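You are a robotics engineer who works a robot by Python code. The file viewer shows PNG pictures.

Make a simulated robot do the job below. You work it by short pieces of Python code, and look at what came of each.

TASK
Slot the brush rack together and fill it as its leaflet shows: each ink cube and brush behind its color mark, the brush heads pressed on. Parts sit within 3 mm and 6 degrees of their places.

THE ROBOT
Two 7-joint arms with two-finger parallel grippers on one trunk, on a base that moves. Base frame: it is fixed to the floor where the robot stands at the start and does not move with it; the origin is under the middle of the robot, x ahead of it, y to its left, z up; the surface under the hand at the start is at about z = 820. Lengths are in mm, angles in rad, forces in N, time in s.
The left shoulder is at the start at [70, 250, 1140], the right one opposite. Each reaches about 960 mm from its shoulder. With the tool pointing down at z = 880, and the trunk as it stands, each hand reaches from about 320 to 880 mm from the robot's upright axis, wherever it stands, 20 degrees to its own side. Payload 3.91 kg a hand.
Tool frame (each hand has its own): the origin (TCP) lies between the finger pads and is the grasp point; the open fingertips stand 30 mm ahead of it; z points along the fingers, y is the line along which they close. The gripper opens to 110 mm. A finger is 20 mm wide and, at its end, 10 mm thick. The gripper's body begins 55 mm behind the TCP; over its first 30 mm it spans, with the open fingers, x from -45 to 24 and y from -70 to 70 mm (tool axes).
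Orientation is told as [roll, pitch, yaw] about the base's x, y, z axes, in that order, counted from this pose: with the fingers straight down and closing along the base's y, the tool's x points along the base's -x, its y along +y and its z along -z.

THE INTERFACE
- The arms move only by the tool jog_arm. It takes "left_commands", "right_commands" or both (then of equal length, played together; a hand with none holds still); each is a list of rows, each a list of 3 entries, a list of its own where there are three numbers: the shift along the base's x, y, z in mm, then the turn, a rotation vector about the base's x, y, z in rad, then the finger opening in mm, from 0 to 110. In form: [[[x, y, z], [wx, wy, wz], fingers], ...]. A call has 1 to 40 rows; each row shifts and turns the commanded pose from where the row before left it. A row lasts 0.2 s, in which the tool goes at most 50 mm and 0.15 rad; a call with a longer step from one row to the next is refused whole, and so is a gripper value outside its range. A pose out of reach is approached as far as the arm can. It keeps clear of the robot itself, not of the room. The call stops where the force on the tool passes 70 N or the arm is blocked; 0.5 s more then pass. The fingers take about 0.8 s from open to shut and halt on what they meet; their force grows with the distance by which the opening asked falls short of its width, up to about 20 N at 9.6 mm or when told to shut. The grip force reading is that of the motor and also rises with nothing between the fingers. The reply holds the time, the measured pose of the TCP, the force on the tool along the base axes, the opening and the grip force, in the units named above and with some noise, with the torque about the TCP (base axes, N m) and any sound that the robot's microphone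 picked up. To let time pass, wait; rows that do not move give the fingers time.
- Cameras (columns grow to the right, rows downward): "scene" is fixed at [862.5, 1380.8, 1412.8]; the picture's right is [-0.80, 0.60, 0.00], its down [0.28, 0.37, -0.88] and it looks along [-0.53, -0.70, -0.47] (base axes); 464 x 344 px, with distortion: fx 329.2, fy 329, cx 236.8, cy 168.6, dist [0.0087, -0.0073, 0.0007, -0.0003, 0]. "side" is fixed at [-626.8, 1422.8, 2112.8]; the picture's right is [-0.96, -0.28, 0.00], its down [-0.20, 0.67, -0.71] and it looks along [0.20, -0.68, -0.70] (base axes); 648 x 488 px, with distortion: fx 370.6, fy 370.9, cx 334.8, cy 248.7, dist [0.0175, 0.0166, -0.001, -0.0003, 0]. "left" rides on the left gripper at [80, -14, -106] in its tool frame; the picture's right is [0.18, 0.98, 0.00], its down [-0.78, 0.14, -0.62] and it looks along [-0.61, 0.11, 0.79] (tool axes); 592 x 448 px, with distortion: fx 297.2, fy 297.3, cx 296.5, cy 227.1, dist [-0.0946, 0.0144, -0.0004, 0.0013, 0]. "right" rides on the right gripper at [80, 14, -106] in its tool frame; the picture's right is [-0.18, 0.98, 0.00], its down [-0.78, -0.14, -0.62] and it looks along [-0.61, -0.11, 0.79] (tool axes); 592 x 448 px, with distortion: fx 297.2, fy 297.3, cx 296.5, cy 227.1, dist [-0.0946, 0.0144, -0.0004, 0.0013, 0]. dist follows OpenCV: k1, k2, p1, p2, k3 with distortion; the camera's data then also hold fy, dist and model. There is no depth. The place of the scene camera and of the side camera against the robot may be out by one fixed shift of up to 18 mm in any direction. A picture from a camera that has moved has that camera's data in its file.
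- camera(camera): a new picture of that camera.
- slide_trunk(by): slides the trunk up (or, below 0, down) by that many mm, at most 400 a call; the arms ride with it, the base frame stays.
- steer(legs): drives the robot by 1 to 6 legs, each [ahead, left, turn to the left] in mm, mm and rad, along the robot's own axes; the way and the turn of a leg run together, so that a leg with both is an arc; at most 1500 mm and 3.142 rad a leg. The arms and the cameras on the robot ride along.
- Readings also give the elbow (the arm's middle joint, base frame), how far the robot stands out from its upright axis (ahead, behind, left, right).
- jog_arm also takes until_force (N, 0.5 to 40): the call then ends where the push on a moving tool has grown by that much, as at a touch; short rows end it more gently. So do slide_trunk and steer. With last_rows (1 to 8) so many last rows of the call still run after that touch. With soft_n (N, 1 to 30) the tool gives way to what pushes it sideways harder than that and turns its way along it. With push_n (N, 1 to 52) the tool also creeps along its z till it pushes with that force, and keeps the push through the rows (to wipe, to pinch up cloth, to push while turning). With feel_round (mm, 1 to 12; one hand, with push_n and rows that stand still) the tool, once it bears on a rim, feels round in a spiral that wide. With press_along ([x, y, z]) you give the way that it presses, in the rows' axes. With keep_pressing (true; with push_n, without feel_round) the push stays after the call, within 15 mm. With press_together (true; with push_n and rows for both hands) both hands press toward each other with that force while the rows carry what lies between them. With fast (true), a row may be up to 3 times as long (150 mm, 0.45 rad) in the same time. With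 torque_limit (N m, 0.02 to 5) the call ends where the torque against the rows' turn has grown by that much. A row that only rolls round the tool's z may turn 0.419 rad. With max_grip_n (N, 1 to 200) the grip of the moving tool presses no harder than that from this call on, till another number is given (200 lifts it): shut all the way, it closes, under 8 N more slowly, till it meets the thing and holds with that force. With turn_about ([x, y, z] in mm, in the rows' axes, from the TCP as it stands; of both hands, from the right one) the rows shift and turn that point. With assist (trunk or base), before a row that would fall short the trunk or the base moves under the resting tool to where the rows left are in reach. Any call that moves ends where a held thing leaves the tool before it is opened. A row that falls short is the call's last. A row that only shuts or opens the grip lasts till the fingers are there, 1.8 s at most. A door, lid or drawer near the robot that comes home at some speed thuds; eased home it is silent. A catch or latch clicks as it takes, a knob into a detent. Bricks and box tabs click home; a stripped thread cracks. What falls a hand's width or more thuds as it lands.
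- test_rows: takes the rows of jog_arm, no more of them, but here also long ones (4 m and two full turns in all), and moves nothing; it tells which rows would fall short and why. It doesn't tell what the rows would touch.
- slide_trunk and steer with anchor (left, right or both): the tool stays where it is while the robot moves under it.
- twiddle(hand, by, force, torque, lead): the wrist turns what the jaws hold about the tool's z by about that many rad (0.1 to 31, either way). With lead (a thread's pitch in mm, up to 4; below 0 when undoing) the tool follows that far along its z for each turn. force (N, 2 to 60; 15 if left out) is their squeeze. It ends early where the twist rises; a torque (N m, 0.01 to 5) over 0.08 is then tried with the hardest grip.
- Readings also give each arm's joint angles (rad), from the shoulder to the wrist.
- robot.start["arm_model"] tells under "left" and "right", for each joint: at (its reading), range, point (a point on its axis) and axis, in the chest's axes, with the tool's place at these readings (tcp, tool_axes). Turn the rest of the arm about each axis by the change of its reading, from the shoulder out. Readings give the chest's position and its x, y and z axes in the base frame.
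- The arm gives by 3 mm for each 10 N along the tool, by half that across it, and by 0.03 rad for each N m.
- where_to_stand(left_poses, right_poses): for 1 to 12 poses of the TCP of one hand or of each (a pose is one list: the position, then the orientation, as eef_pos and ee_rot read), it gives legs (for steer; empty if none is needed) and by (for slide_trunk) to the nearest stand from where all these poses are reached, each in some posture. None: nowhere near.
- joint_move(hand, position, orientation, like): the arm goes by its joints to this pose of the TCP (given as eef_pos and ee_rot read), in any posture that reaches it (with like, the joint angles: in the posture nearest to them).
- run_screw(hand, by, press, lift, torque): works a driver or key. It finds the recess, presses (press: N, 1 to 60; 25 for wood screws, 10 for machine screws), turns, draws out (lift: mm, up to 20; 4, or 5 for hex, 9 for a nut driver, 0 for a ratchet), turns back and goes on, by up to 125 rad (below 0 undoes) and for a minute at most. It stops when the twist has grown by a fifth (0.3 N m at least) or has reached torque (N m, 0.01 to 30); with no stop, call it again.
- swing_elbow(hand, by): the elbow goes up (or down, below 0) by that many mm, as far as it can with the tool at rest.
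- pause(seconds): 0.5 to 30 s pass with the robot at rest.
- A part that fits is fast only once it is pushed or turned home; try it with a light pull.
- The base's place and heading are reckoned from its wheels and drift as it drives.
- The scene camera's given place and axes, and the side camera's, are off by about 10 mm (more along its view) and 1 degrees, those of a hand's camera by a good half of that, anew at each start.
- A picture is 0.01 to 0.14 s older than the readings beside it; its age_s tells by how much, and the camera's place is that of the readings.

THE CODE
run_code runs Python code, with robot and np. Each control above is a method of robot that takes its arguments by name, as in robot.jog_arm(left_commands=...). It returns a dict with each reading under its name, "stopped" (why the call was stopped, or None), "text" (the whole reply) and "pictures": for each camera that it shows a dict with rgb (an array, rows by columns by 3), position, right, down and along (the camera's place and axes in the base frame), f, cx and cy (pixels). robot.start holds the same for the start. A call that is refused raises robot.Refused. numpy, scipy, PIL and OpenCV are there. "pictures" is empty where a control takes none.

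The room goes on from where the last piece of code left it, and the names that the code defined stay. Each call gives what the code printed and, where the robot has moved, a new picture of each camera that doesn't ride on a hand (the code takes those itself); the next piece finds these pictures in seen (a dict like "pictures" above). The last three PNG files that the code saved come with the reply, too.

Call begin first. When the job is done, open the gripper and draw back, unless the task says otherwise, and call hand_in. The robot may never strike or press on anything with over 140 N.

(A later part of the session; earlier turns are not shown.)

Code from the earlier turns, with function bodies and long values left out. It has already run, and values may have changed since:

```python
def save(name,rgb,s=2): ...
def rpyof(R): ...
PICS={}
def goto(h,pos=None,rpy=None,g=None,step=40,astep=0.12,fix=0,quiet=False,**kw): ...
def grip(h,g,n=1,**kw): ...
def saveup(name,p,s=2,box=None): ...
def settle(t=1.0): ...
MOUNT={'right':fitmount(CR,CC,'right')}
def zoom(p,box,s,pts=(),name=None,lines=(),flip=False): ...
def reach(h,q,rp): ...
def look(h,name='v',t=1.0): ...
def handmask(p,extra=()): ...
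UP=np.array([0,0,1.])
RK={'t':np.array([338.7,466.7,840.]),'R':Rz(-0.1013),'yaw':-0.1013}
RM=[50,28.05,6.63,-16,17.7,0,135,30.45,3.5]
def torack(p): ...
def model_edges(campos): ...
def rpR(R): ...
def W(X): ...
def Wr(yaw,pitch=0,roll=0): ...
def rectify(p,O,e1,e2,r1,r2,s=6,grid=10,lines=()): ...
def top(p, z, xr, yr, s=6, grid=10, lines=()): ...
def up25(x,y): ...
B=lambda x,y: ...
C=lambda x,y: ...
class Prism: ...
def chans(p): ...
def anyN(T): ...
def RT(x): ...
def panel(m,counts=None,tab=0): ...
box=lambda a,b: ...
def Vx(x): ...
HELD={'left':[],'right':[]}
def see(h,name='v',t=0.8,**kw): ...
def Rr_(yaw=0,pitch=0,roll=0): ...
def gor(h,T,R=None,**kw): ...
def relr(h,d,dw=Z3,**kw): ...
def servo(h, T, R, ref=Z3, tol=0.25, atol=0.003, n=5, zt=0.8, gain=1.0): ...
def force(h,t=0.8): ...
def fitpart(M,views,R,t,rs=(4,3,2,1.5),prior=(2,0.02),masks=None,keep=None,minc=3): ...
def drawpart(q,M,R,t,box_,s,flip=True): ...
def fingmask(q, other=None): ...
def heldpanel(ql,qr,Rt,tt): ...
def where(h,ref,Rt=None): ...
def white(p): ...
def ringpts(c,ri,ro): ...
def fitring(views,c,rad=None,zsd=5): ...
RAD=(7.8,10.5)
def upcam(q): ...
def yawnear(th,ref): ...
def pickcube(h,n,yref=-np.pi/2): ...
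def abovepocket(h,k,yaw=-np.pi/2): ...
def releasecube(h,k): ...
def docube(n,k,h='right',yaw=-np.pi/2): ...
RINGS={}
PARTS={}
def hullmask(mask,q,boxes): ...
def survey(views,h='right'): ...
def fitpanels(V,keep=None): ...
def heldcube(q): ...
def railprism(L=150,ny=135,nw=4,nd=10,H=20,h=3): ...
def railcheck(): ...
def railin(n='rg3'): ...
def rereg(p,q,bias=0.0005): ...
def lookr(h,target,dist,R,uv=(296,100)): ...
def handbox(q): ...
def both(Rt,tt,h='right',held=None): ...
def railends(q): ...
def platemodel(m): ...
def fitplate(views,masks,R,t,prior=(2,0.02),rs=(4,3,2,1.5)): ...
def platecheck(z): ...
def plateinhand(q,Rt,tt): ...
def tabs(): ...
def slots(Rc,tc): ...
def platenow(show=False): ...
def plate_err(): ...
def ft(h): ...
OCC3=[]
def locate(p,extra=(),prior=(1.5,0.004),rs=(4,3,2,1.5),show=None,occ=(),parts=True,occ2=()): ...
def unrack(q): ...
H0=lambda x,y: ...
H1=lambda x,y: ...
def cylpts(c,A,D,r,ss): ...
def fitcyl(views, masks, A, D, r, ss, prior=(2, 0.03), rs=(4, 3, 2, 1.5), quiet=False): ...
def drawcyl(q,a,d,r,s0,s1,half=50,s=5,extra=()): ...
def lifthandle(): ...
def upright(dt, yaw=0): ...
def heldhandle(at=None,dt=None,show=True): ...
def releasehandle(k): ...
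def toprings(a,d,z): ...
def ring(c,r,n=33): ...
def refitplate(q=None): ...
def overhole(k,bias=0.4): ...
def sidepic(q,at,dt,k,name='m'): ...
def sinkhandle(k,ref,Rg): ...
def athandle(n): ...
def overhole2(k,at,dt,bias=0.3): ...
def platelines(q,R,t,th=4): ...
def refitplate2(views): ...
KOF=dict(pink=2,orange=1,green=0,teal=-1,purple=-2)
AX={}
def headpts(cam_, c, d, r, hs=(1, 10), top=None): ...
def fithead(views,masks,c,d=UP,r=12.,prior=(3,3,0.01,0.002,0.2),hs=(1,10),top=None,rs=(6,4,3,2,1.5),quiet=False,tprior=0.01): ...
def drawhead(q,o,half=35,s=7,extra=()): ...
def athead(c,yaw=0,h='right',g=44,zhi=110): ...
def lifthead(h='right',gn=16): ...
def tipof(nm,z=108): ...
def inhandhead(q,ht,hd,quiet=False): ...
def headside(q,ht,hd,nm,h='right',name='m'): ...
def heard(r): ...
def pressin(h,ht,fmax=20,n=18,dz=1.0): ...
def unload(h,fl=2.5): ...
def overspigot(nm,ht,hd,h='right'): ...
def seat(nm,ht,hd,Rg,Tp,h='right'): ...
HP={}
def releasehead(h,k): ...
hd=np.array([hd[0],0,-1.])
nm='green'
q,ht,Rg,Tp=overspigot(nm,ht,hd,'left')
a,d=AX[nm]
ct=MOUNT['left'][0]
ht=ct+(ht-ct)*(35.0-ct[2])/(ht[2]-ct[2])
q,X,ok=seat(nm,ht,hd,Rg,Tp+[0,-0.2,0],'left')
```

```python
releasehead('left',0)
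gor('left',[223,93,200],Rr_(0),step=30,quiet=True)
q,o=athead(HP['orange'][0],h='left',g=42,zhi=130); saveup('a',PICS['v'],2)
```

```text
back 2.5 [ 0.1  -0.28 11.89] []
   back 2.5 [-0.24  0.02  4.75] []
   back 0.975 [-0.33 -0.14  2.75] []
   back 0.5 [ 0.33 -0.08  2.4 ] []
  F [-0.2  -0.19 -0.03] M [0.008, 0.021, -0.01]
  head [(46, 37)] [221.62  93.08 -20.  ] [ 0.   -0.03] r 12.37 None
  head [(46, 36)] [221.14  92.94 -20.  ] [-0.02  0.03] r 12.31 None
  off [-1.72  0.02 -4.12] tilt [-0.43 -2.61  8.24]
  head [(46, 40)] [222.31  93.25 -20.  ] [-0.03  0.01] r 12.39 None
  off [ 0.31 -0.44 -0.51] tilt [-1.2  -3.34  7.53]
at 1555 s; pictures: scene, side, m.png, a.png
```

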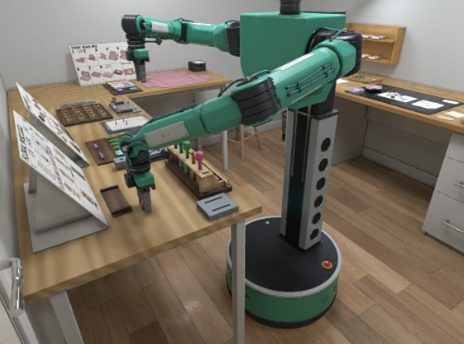

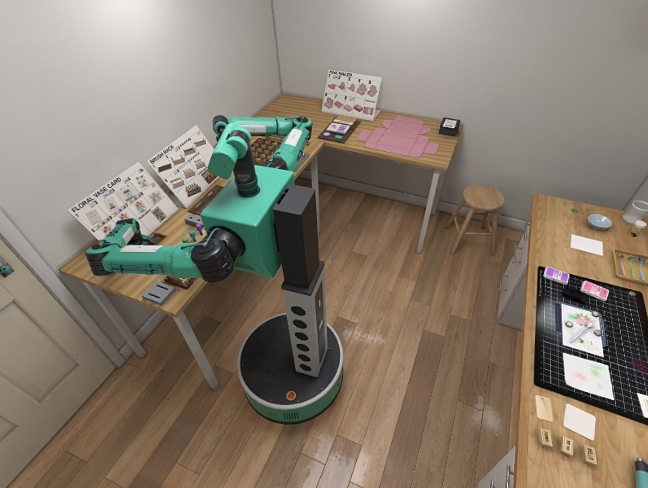

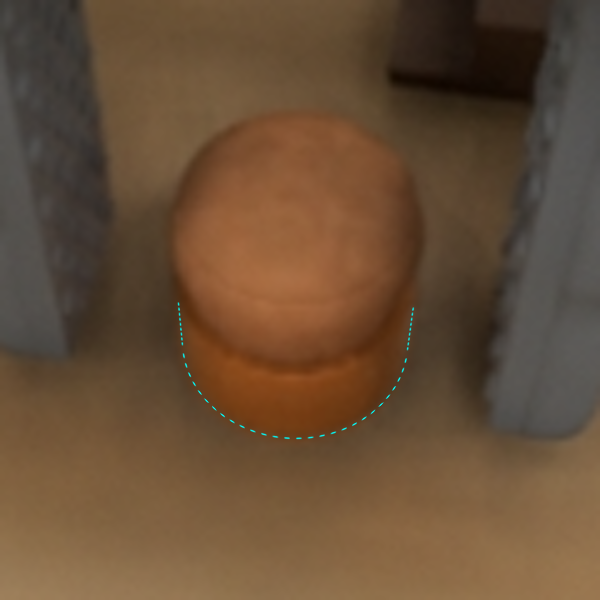

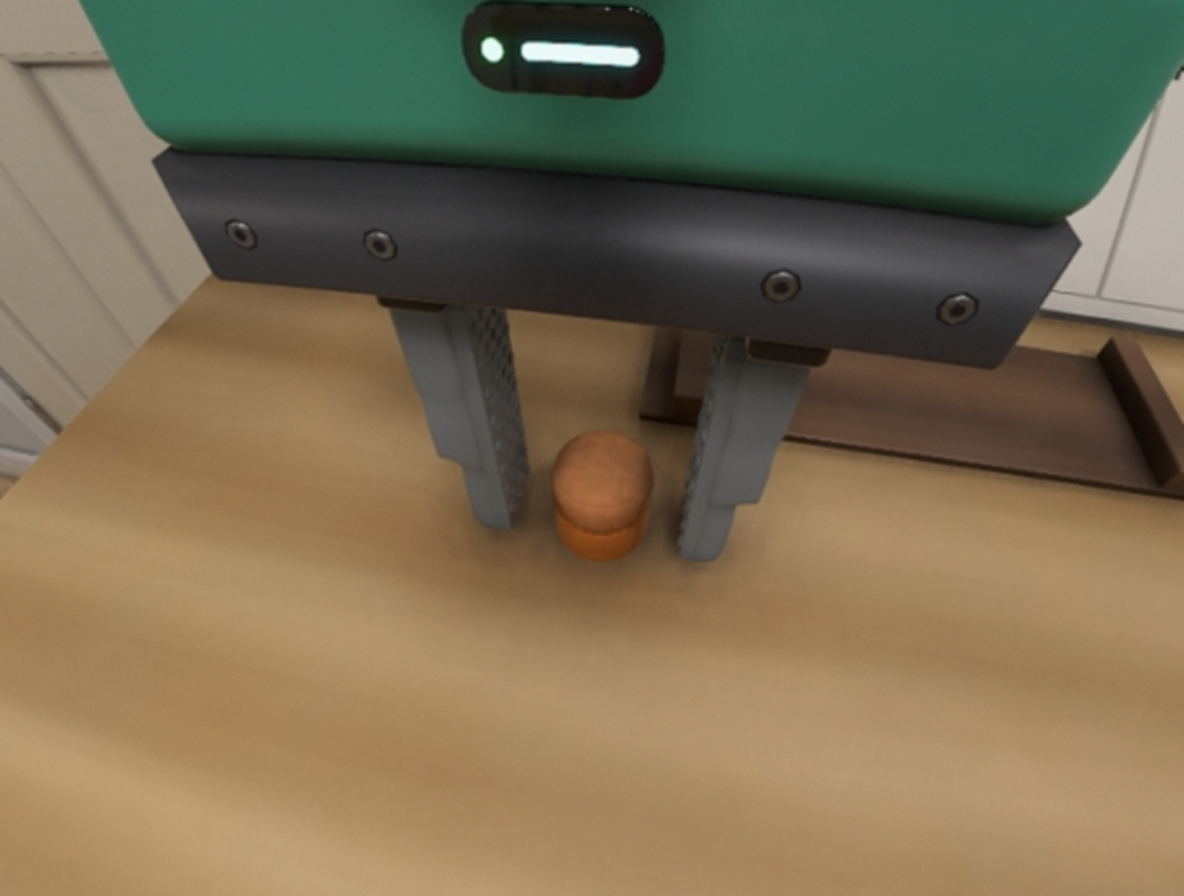

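```python
ht,hd=lifthead('left'); hd=np.array([hd[0],0,-1.])
gor('left',[120,70,210],Rr_(0),step=25,quiet=True); gor('left',[28,50,205],Rr_(0),step=25,quiet=True)
nm='orange'; q,ht,Rg,Tp=overspigot(nm,ht,hd,'left'); a,d=AX[nm]
save('m',drawhead(q,(q['T']+q['R']@ht,q['R']@hd,12.4,(1,10),None),60,6,toprings(a,d,[(70,6),(100,6)])),1); saveup('a',PICS['v'],2)
```

```text
left pos [569.8 540.9 854.7] rot [0.001, 0.0, -0.09] F [ 0.3 -0.3  0.1] w 24.6 gf 15.7 stop None t 1556.6
  F [-0.1   0.1   0.34] M [-0.03, -0.003, 0.01]
  head [(21, 21)] [221.88  92.86 -20.  ] [-0.01  0.01] r 12.39 None
  in hand [ 0.19 -0.12 34.81] [-0.23  0.95]
  cyl [(58, 49)] [28.05 50.54 85.  ] [5.45 0.04] r [5.75]
  tip was [ 28.17  50.38 108.  ] now [ 28.17  50.54 108.  ]
  err [-0.35  1.69 -1.74] [-1.89 -4.59  0.74] fit 550 0.1 [-0.7   0.4   1.35]
  err [-0.49  0.26  0.38] [-1.9  -5.33  0.78] fit 549 0.1 [-1.    0.45  0.6 ]
  head [(44, 29)] [ 28.68  50.05 114.62] [ 5.32 -1.91] r 12.39 None
  in hand [ 0.19 -0.12 34.81] [ 0.17 -0.19 34.81]
at 1570 s; pictures: scene, side, m.png, a.png
```

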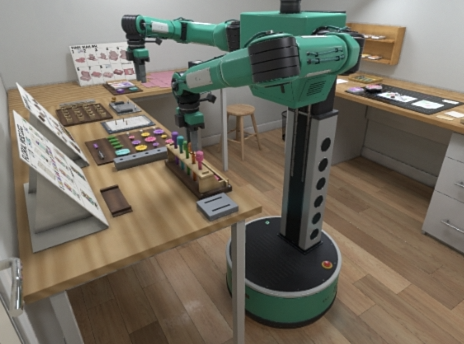

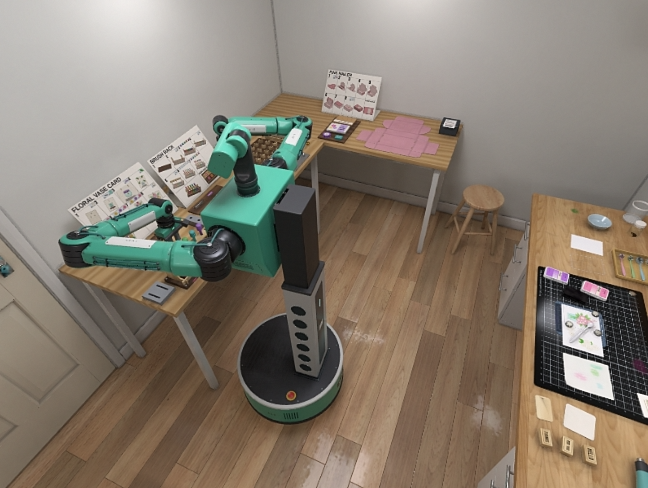

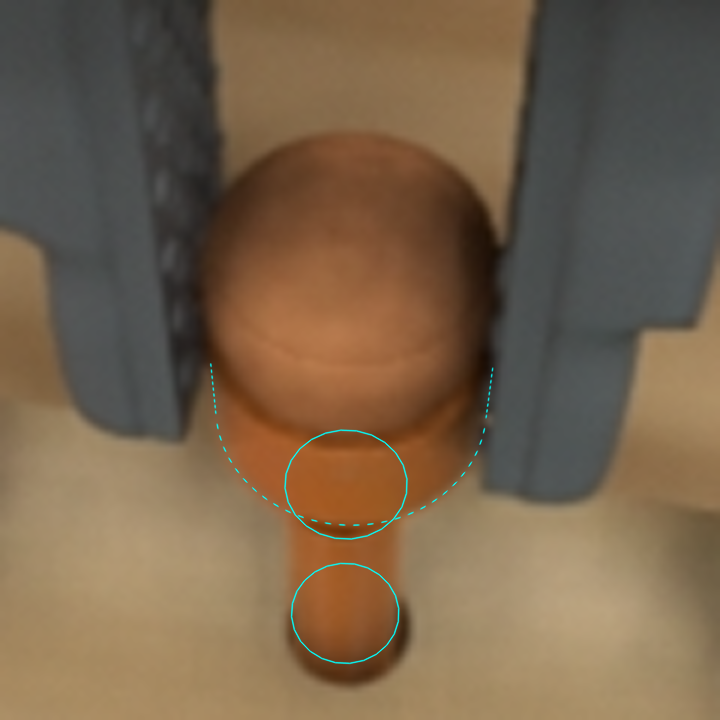

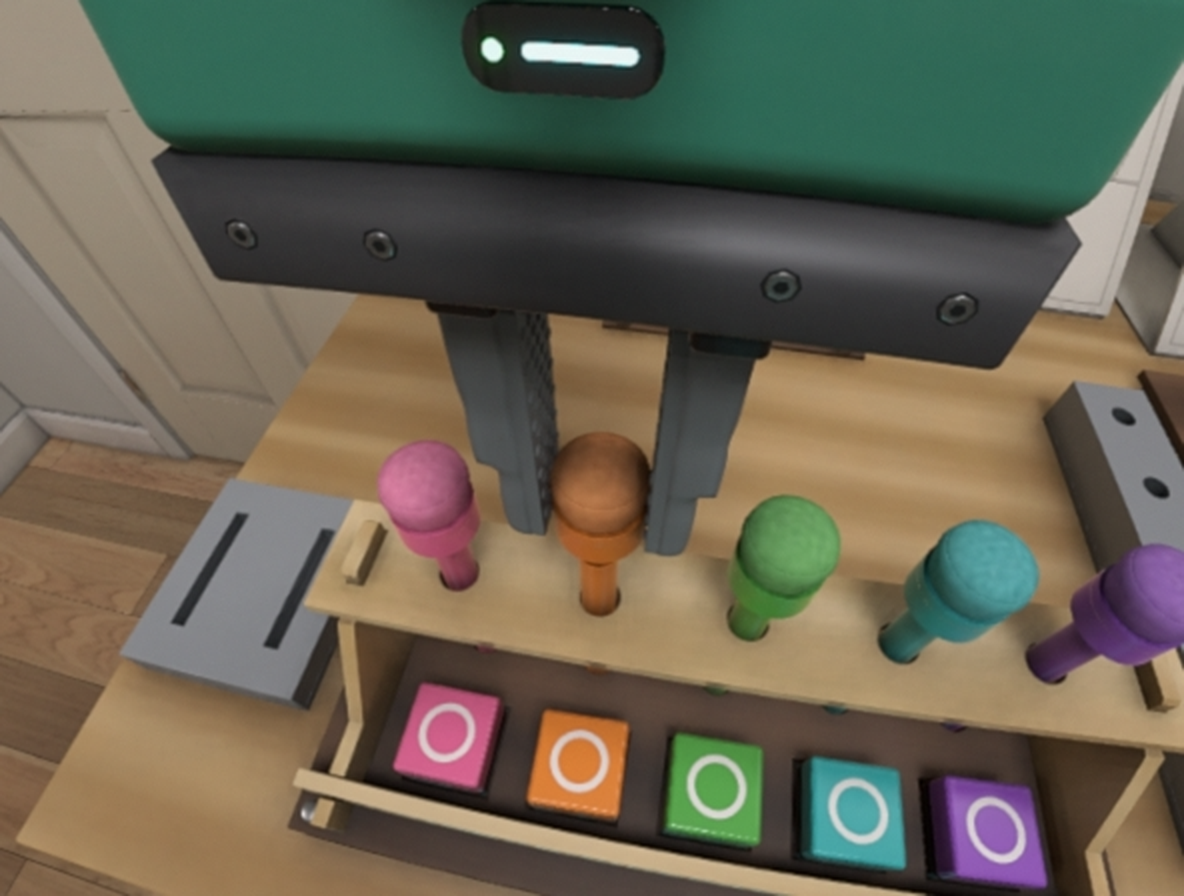

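```python
q,X,ok=seat(nm,ht,hd,Rg,Tp+[0,0.05,0],'left'); save('m',drawhead(q,(X,q['R']@hd,12.4,(1,10),None),60,6),1)
```

```text
err [-0.43  0.73 -0.37] [-1.63 -5.24  0.87] fit 555 0.1 [-0.09  0.67  1.33]
  err [-0.35 -0.25  0.43] [-1.88 -5.03  0.83] fit 548 0.1 [-0.46  1.78  0.38]
left pos [374.6 517.7 980.3] rot [0.001, 0.007, -0.1] F [ 0.  -0.5  0.3] w 24.6 gf 15.0 stop stopped in row 11 (left hand): the force on the tool changed by as much as was asked; the commanded pose now lies on the row's line, as far along as the tool got t 1575.0
  F [ 0.22 -0.07  0.04] M [-0.007, -0.031, -0.03]
  ref at [ 28.49  50.97 107.01] tilt [ 1.61  5.25 -0.82] F [-0.25 -0.   -0.23] 541 0.1
   0 z 107.5 F [-0.11 -0.41  2.51] w 24.5 [] 
   1 z 106.5 F [-0.08  0.03  4.6 ] w 24.5 [] 
   2 z 105.0 F [ 0.01 -0.08  5.38] w 24.5 [] 
   3 z 104.5 F [-0.32 -0.14  5.77] w 24.5 [] 
   4 z 103.7 F [ 0.08 -0.    7.64] w 24.5 [] 
   5 z 102.3 F [0.26 0.1  6.09] w 24.5 [] 
   6 z 102.9 F [-0.14  0.3   6.  ] w 24.5 [] 
   7 z 100.6 F [-0.05  0.17  6.3 ] w 24.5 ['heard: snap'] 
   8 z 100.6 F [-0.01 -0.35  7.31] w 24.5 [] 
   9 z 100.8 F [-0.08  0.05  8.94] w 24.5 [] 
   10 z 100.8 F [-0.15 -0.19 11.07] w 24.5 [] 
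   11 z 100.7 F [ 0.21 -0.29 13.52] w 24.5 [] 
   12 z 100.7 F [-0.05  0.07 13.81] w 24.5 [] 
   13 z 99.6 F [ 0.04 -0.08 16.12] w 24.5 [] 
  ref at [ 29.49  49.98 100.49] tilt [ 0.81  2.98 -0.97] F [-0.26 -0.1  15.98] 537 0.11
  head [(44, 28)] [ 29.44  50.1  100.49] [ 2.98 -0.86] r 12.42 None
  in hand [ 0.21 -0.08 34.81]
at 1594 s; pictures: scene, side, m.png
```

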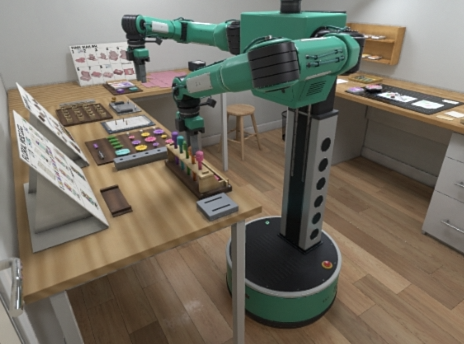

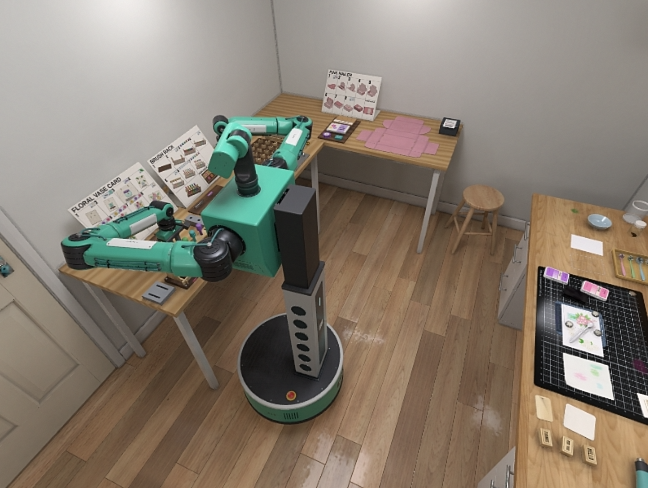

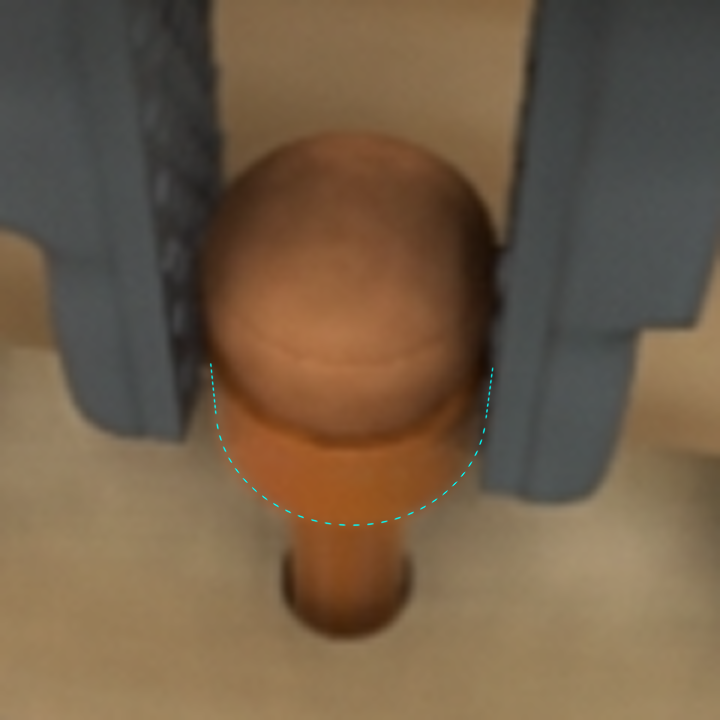

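```python
unload('left'); q,X=where('left',ht,Rg.T)
e=np.array([28,50,X[2]])-X
if abs(e).max()>0.7:
    relr('left',np.clip(e*0.7,-1.2,1.2),step=0.4,until_force=2,quiet=True); settle(0.6); q,X=where('left',ht,Rg.T)
releasehead('left',1)
q=see('left'); saveup('a',PICS['v'],2)
gor('left',[40,200,250],Rr_(0),step=30,quiet=True); goto('left',[330,880,1120],[0,0,0],g=60)
```

```text
back 2.5 [-0.59 -0.1  11.94] []
   back 2.5 [-0.23  0.32  6.24] []
   back 1.422 [ 0.12 -0.15  2.59] []
   back 0.5 [-0.02 -0.2   2.13] []
  ref at [ 28.42  50.63 100.87] tilt [ 1.84  4.42 -0.65] F [-0.27 -0.09  2.44] 559 0.1
  F [ 0.31 -0.16 -0.04] M [-0.03, -0.003, 0.02]
left pos [ 332.7  881.6 1121.1] rot [0.002, -0.006, 0.001] F [0.8 0.2 0.4] w 60.2 gf 0.1 stop None t 1607.9
at 1608 s; pictures: scene, side, a.png
```

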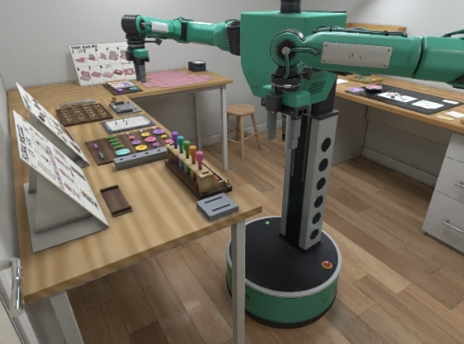

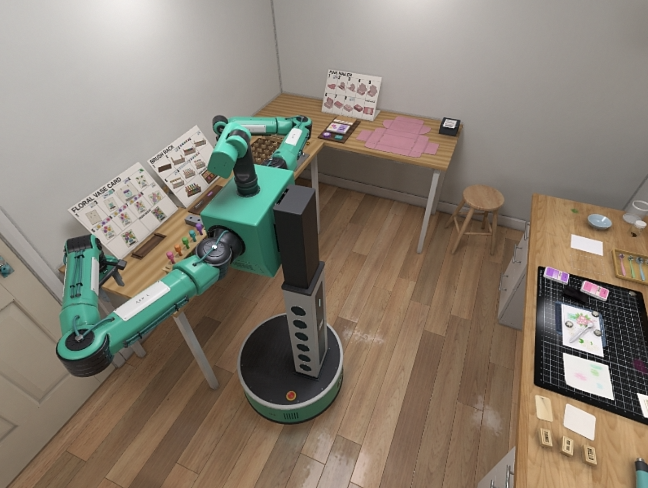

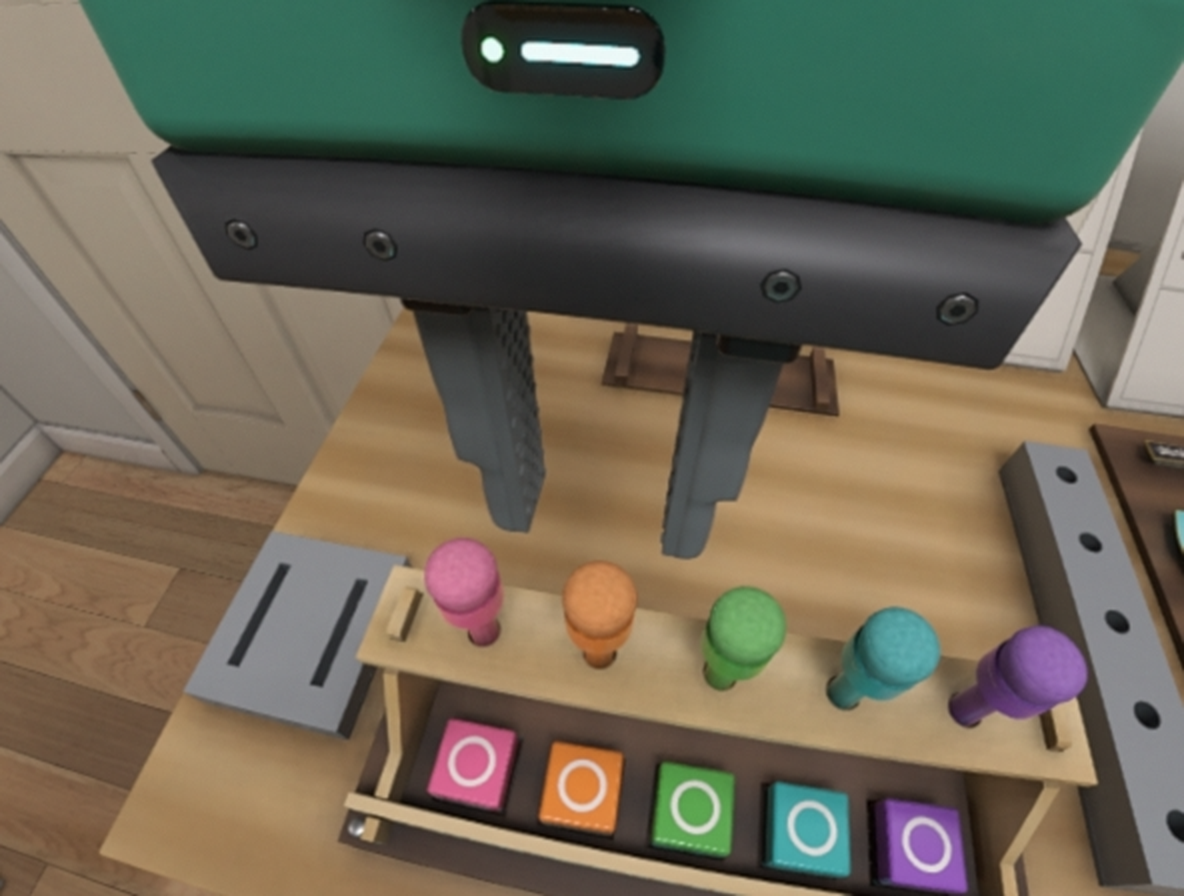

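```python
gor('right',[20,-200,250],Rr_(0),g=70,step=30,quiet=True)
FV=[]
for T,R in [([30,-90,225],Rr_(0.5)),([20,0,230],Rr_(0)),([30,70,225],Rr_(-0.55)),([-40,0,215],Rr_(0)),([-75,-10,185],Rr_(0,-0.25))]:
    if not reach('right',W(T),rpyof(RK['R']@R)): continue
    r=gor('right',T,R,step=25,quiet=True); assert not r['stopped']
    FV.append(see('right',parts=False,prior=(1.5,0.005))); print(FV[-1]['fit'])
saveup('a',PICS['v'],2.4)
save('b',np.vstack([np.hstack([v['rgb'][::-1,::-1] for v in FV[:2]]),np.hstack([v['rgb'][::-1,::-1] for v in FV[2:4]])]),1.3)
print(RINGS,RM)
```

```text
{'n': 362, 'good': 362, 'med': 0.06, 'dx': array([-0.08,  0.81,  0.83]), 'dw': array([-0.09, -0.96,  2.28]), 'sd': array([0.47, 0.23, 0.25])}
{'n': 334, 'good': 334, 'med': 0.06, 'dx': array([-0.19,  1.51,  0.91]), 'dw': array([-1.05,  2.46,  2.77]), 'sd': array([0.79, 0.23, 0.17])}
{'n': 358, 'good': 358, 'med': 0.05, 'dx': array([-0.11,  0.92,  0.28]), 'dw': array([-1.41,  0.94,  2.23]), 'sd': array([0.46, 0.28, 0.33])}
{'n': 339, 'good': 339, 'med': 0.06, 'dx': array([0.01, 0.89, 0.59]), 'dw': array([-2.17,  1.21,  2.14]), 'sd': array([0.68, 0.22, 0.12])}
{'n': 337, 'good': 337, 'med': 0.05, 'dx': array([-0.46,  0.43,  0.86]), 'dw': array([-1.12,  1.2 ,  0.91]), 'sd': array([0.49, 0.2 , 0.18])}
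{-2: array([ -16.4 , -100.55,   19.54]), -1: array([-16.57, -50.92,  19.53]), 0: array([-16.19,  -0.38,  19.46]), 1: array([-16.24,  49.53,  19.52]), 2: array([-15.98, 100.14,  19.51])} [50, 28.05, 6.63, -16, 17.7, 0, 135, 30.45, 3.5]
at 1622 s; pictures: scene, side, a.png, b.png
```

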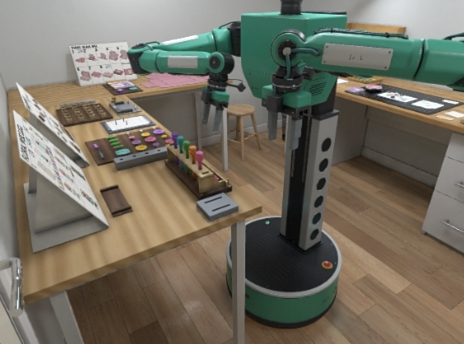

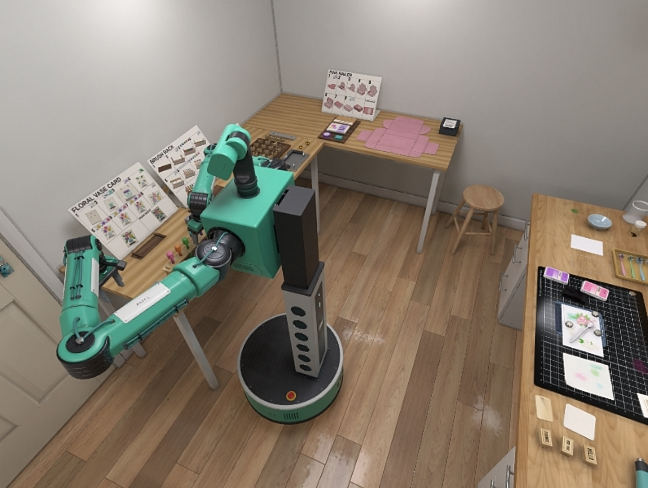

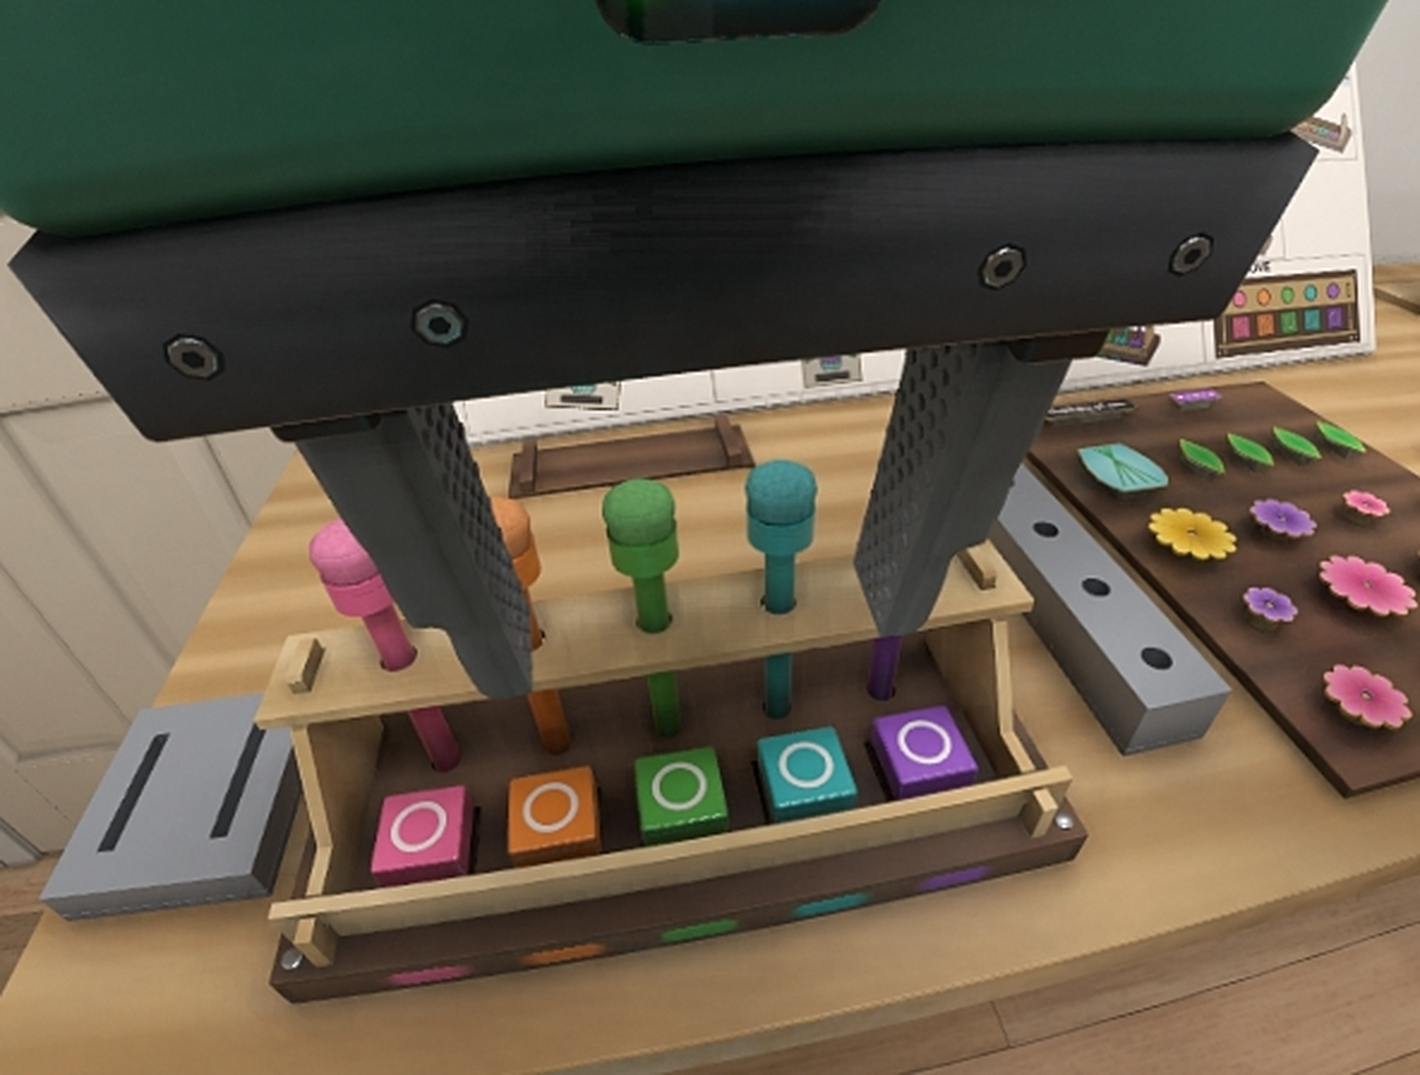

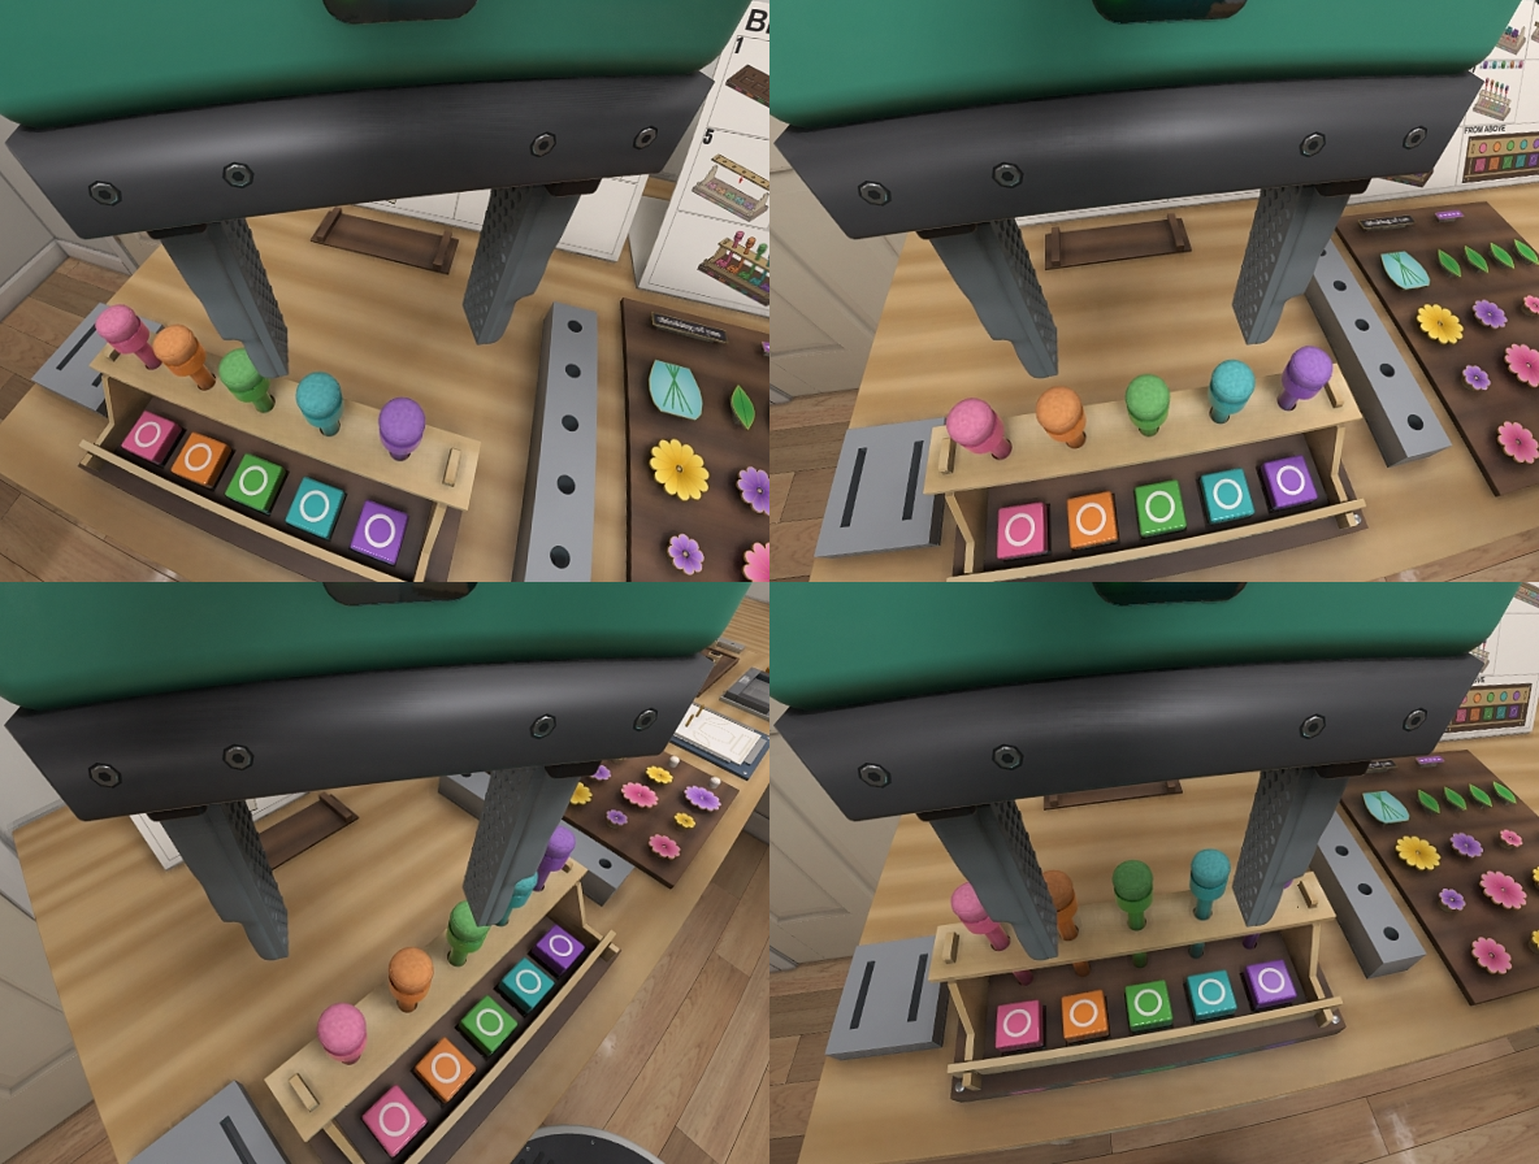

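```python
print('heads (place: 28, 50k, 100)')
for nm_,k in KOF.items():
    o=fithead(FV,[handmask(v) for v in FV],[28,50*k,100],r=12.4,prior=(2,2,2,0.01,0.05),rs=(3,2,1.5))
print('handles')
for nm_,k in KOF.items():
    vs=[FV[3],FV[4]]; fitcyl(vs+[FV[0],FV[2]],[handmask(v) for v in vs+[FV[0],FV[2]]],[28,50*k,60],UP,5.8,[np.arange(10,20,1.),np.r_[np.arange(-54,-22,2.),np.arange(10,24,1.)],np.arange(9,14,1.),np.arange(9,14,1.)],prior=(1.5,0.015),rs=(3,2,1.5))
print('cubes (place: -16, 50k)')
for k in range(-2,3): print(k,fitring(FV,RINGS[k],RAD))
print('plate'); refitplate2(FV)
print('sides'); fitpanels(FV)
print('rail'); M,R,t,keep=PARTS['rail']; R2,t2=fitpart(M,FV,R,t,rs=(3,2,1.5),prior=(1,0.01),masks=[handmask(v) for v in FV],keep=[keep]*len(FV)); print(t2)
# the leaflet again
R=Rr_(-0.35,-0.55); T=lookr('right',[400,-420,90],330,R,uv=(296,120)); print(T)
if reach('right',W(T),rpyof(RK['R']@R)):
    gor('right',[-20,-150,240],Rr_(0),step=25,quiet=True); gor('right',T+[0,0,max(0,200-T[2])],R,g=108,step=25,quiet=True); p=look('right','lf2',0.8); saveup('a',p,2.6)
```

```text
heads (place: 28, 50k, 100)
  head [(46, 36), (46, 30), (44, 34), (14, 14), (18, 18)] [ 28.57  99.88 100.28] [-4.58 -5.93] r 12.3 None
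  head [(46, 35), (45, 35), (44, 35), (20, 13), (15, 15)] [ 28.42  50.51 100.02] [-3.39  1.57] r 12.32 None
  head [(31, 29), (46, 44), (45, 44), (41, 28), (46, 46)] [ 27.7    0.28 100.17] [-0.24  1.86] r 12.32 None
  head [(44, 30), (44, 35), (11, 11), (37, 36), (46, 43)] [ 28.46 -50.24 100.29] [-0.08 -2.83] r 12.31 None
  head [(46, 43), (46, 44), (15, 14), (0, 0), (0, 0)] [ 28.62 -99.51 100.24] [4.52 2.43] r 12.38 None
handles
  cyl [(0, 0), (45, 41), (5, 2), (7, 2)] [28.24 99.36 60.  ] [ 8.07 -4.54] r [5.8  6.09 5.81 5.77]
  cyl [(10, 4), (27, 27), (10, 7), (8, 4)] [27.45 49.31 60.  ] [  6.85 -18.01] r [5.82 6.   6.   5.93]
  cyl [(17, 13), (60, 45), (10, 8), (10, 7)] [27.69  0.37 60.  ] [-2.18 -6.53] r [5.72 5.74 5.95 5.93]
  cyl [(17, 12), (60, 46), (10, 5), (0, 0)] [ 26.83 -49.89  60.  ] [7.61 1.18] r [5.71 5.74 5.96 5.8 ]
  cyl [(0, 0), (22, 21), (8, 6), (0, 0)] [  29.79 -100.83   60.  ] [1.74 3.54] r [5.8  5.77 5.7  5.8 ]
cubes (place: -16, 50k)
-2 (array([ -16.39, -100.55,   19.52,    7.84,   10.46]), 0.06, 322)
-1 (array([-16.58, -50.91,  19.53,   7.8 ,  10.5 ]), 0.05, 322)
0 (array([-16.19,  -0.39,  19.53,   7.83,  10.47]), 0.05, 322)
1 (array([-16.23,  49.51,  19.5 ,   7.8 ,  10.5 ]), 0.04, 322)
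2 (array([-16.  , 100.14,  19.54,   7.84,  10.47]), 0.05, 322)
plate
  plate [28.13 -0.06 65.97] [ 0.    0.   -0.27] 118 113
sides
  part fit [(61, 60), (109, 92), (105, 81), (108, 92), (106, 95)] dx [0.11 0.13 0.38] dw [-3.79  0.   -3.15] sd [0.05 0.14 0.08 2.9  1.46 2.51]
  part fit [(102, 87), (75, 73), (38, 38), (106, 92), (108, 96)] dx [0.06 0.14 0.51] dw [1.42 1.27 3.33] sd [0.06 0.1  0.08 2.08 1.5  1.66]
rail
  part fit [(172, 170), (176, 125), (172, 172), (204, 204), (204, 204)] dx [-0.27  0.13 -0.23] dw [ 2.06  5.44 -2.22] sd [0.15 0.12 0.04 0.57 7.67 0.17]
[-42.86  -0.     0.26]
[ 275.06 -368.68  257.33]
at 1629 s; pictures: scene, side, a.png
```

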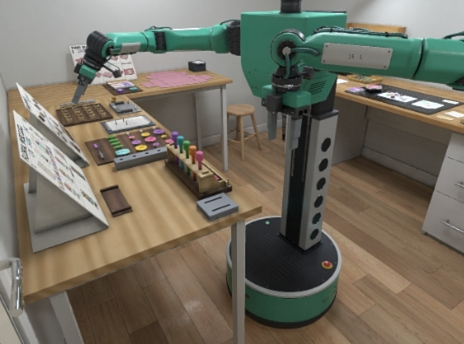

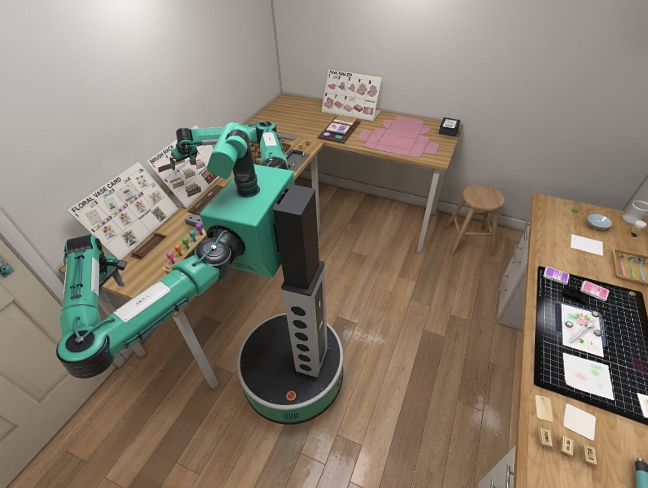

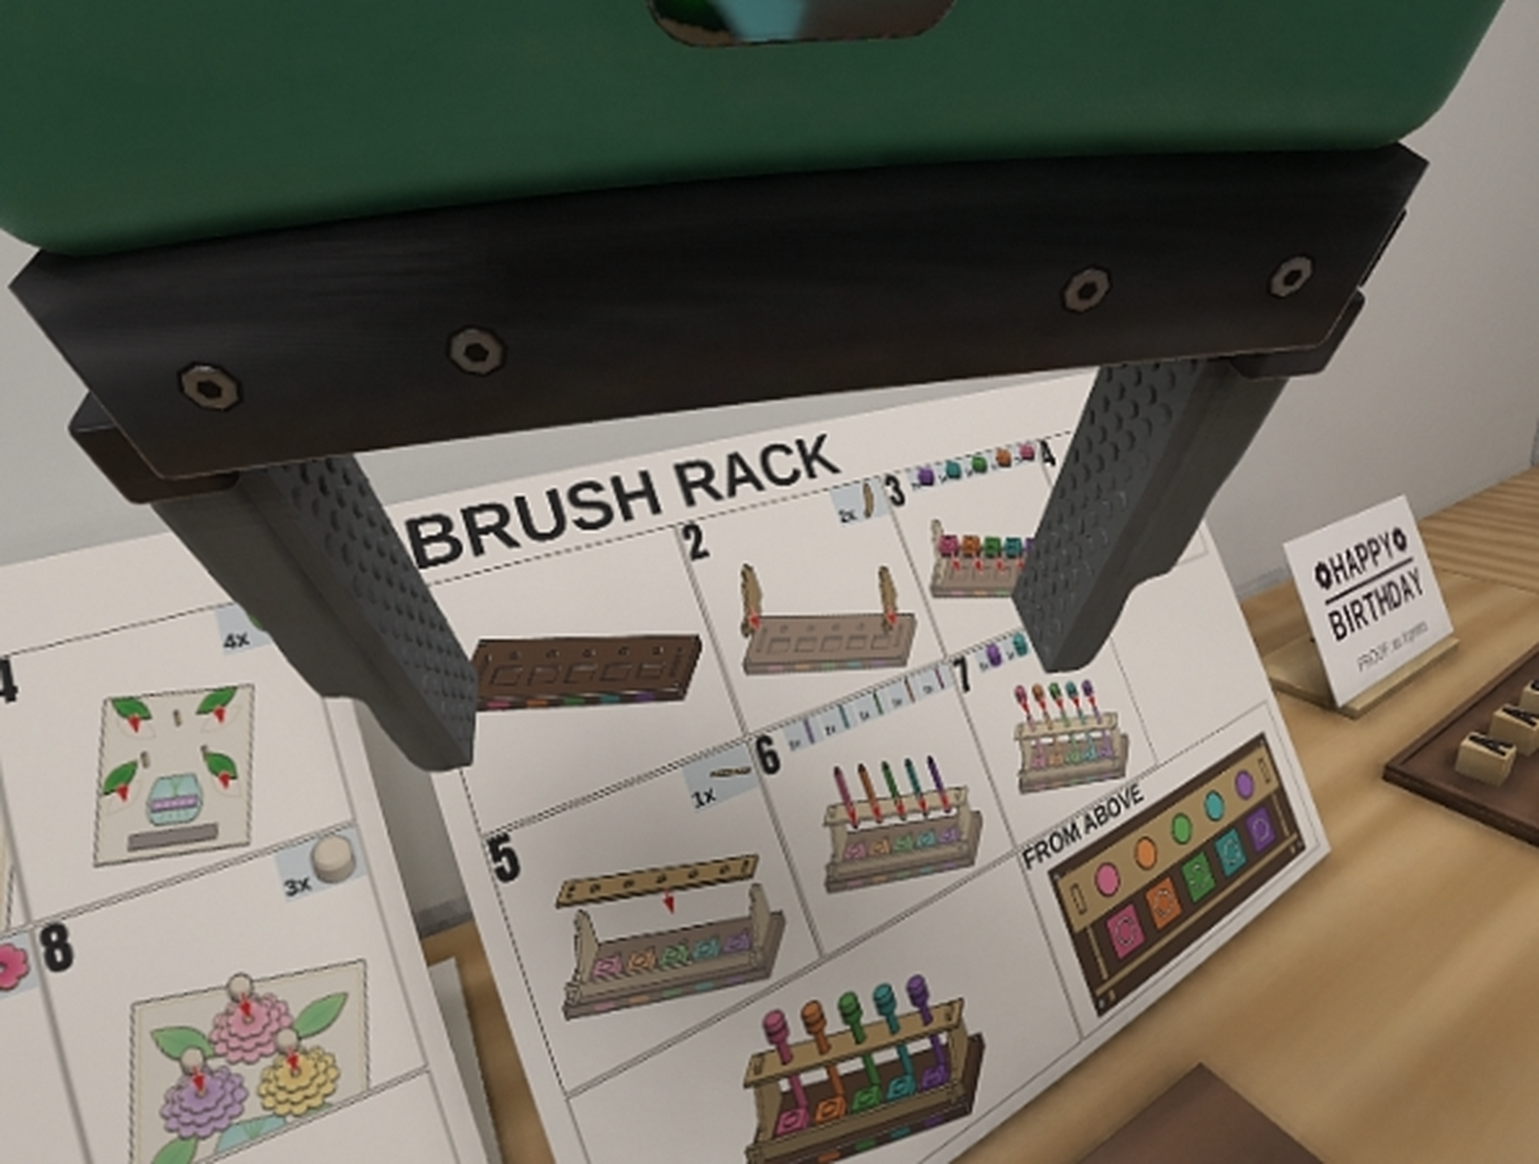

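```python
gor('right',[120,-380,280],Rr_(-0.1,-0.2),step=25,quiet=True)
goto('right',[330,40,1130],[0,0,0],g=100,step=25); grip('left',100,3); settle(2.0)
p=robot.camera(camera='scene')['pictures']['scene']; zoom(p,(60,110,280,250),5,name='a');
```

```text
right pos [ 329.5   42.4 1133.6] rot [0.001, 0.0, 0.003] F [-0.7 -0.2 -0.5] w 99.9 gf 0.0 stop None t 1632.5
left pos [ 331.8  881.4 1120.3] rot [0.003, -0.006, 0.002] F [-0.1 -0.4 -0.5] w 100.5 gf 0.1 stop None t 1633.4
at 1635 s; pictures: scene, side, a.png
```

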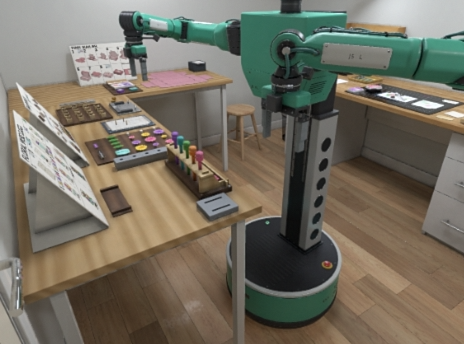

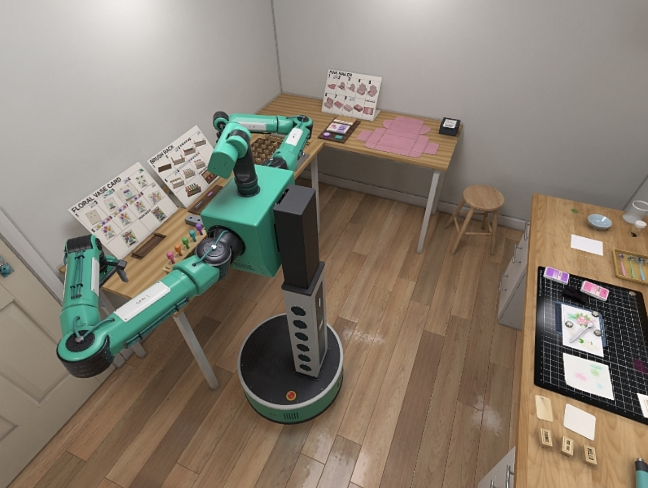

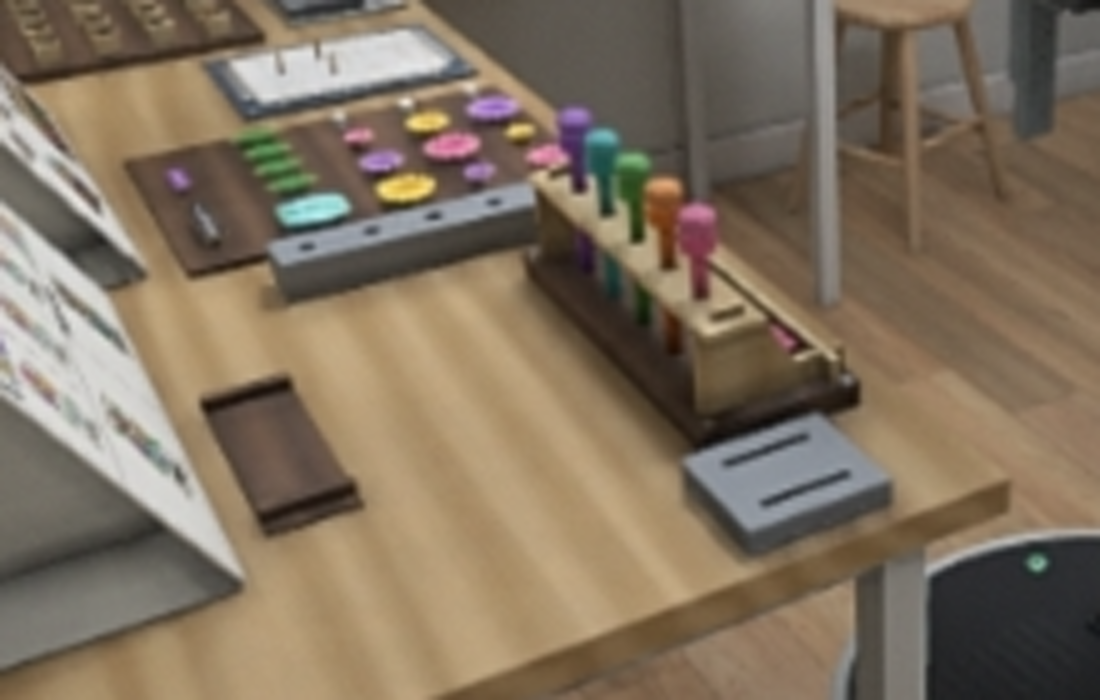

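Request:
hand_in()

```text
Handed in.
```

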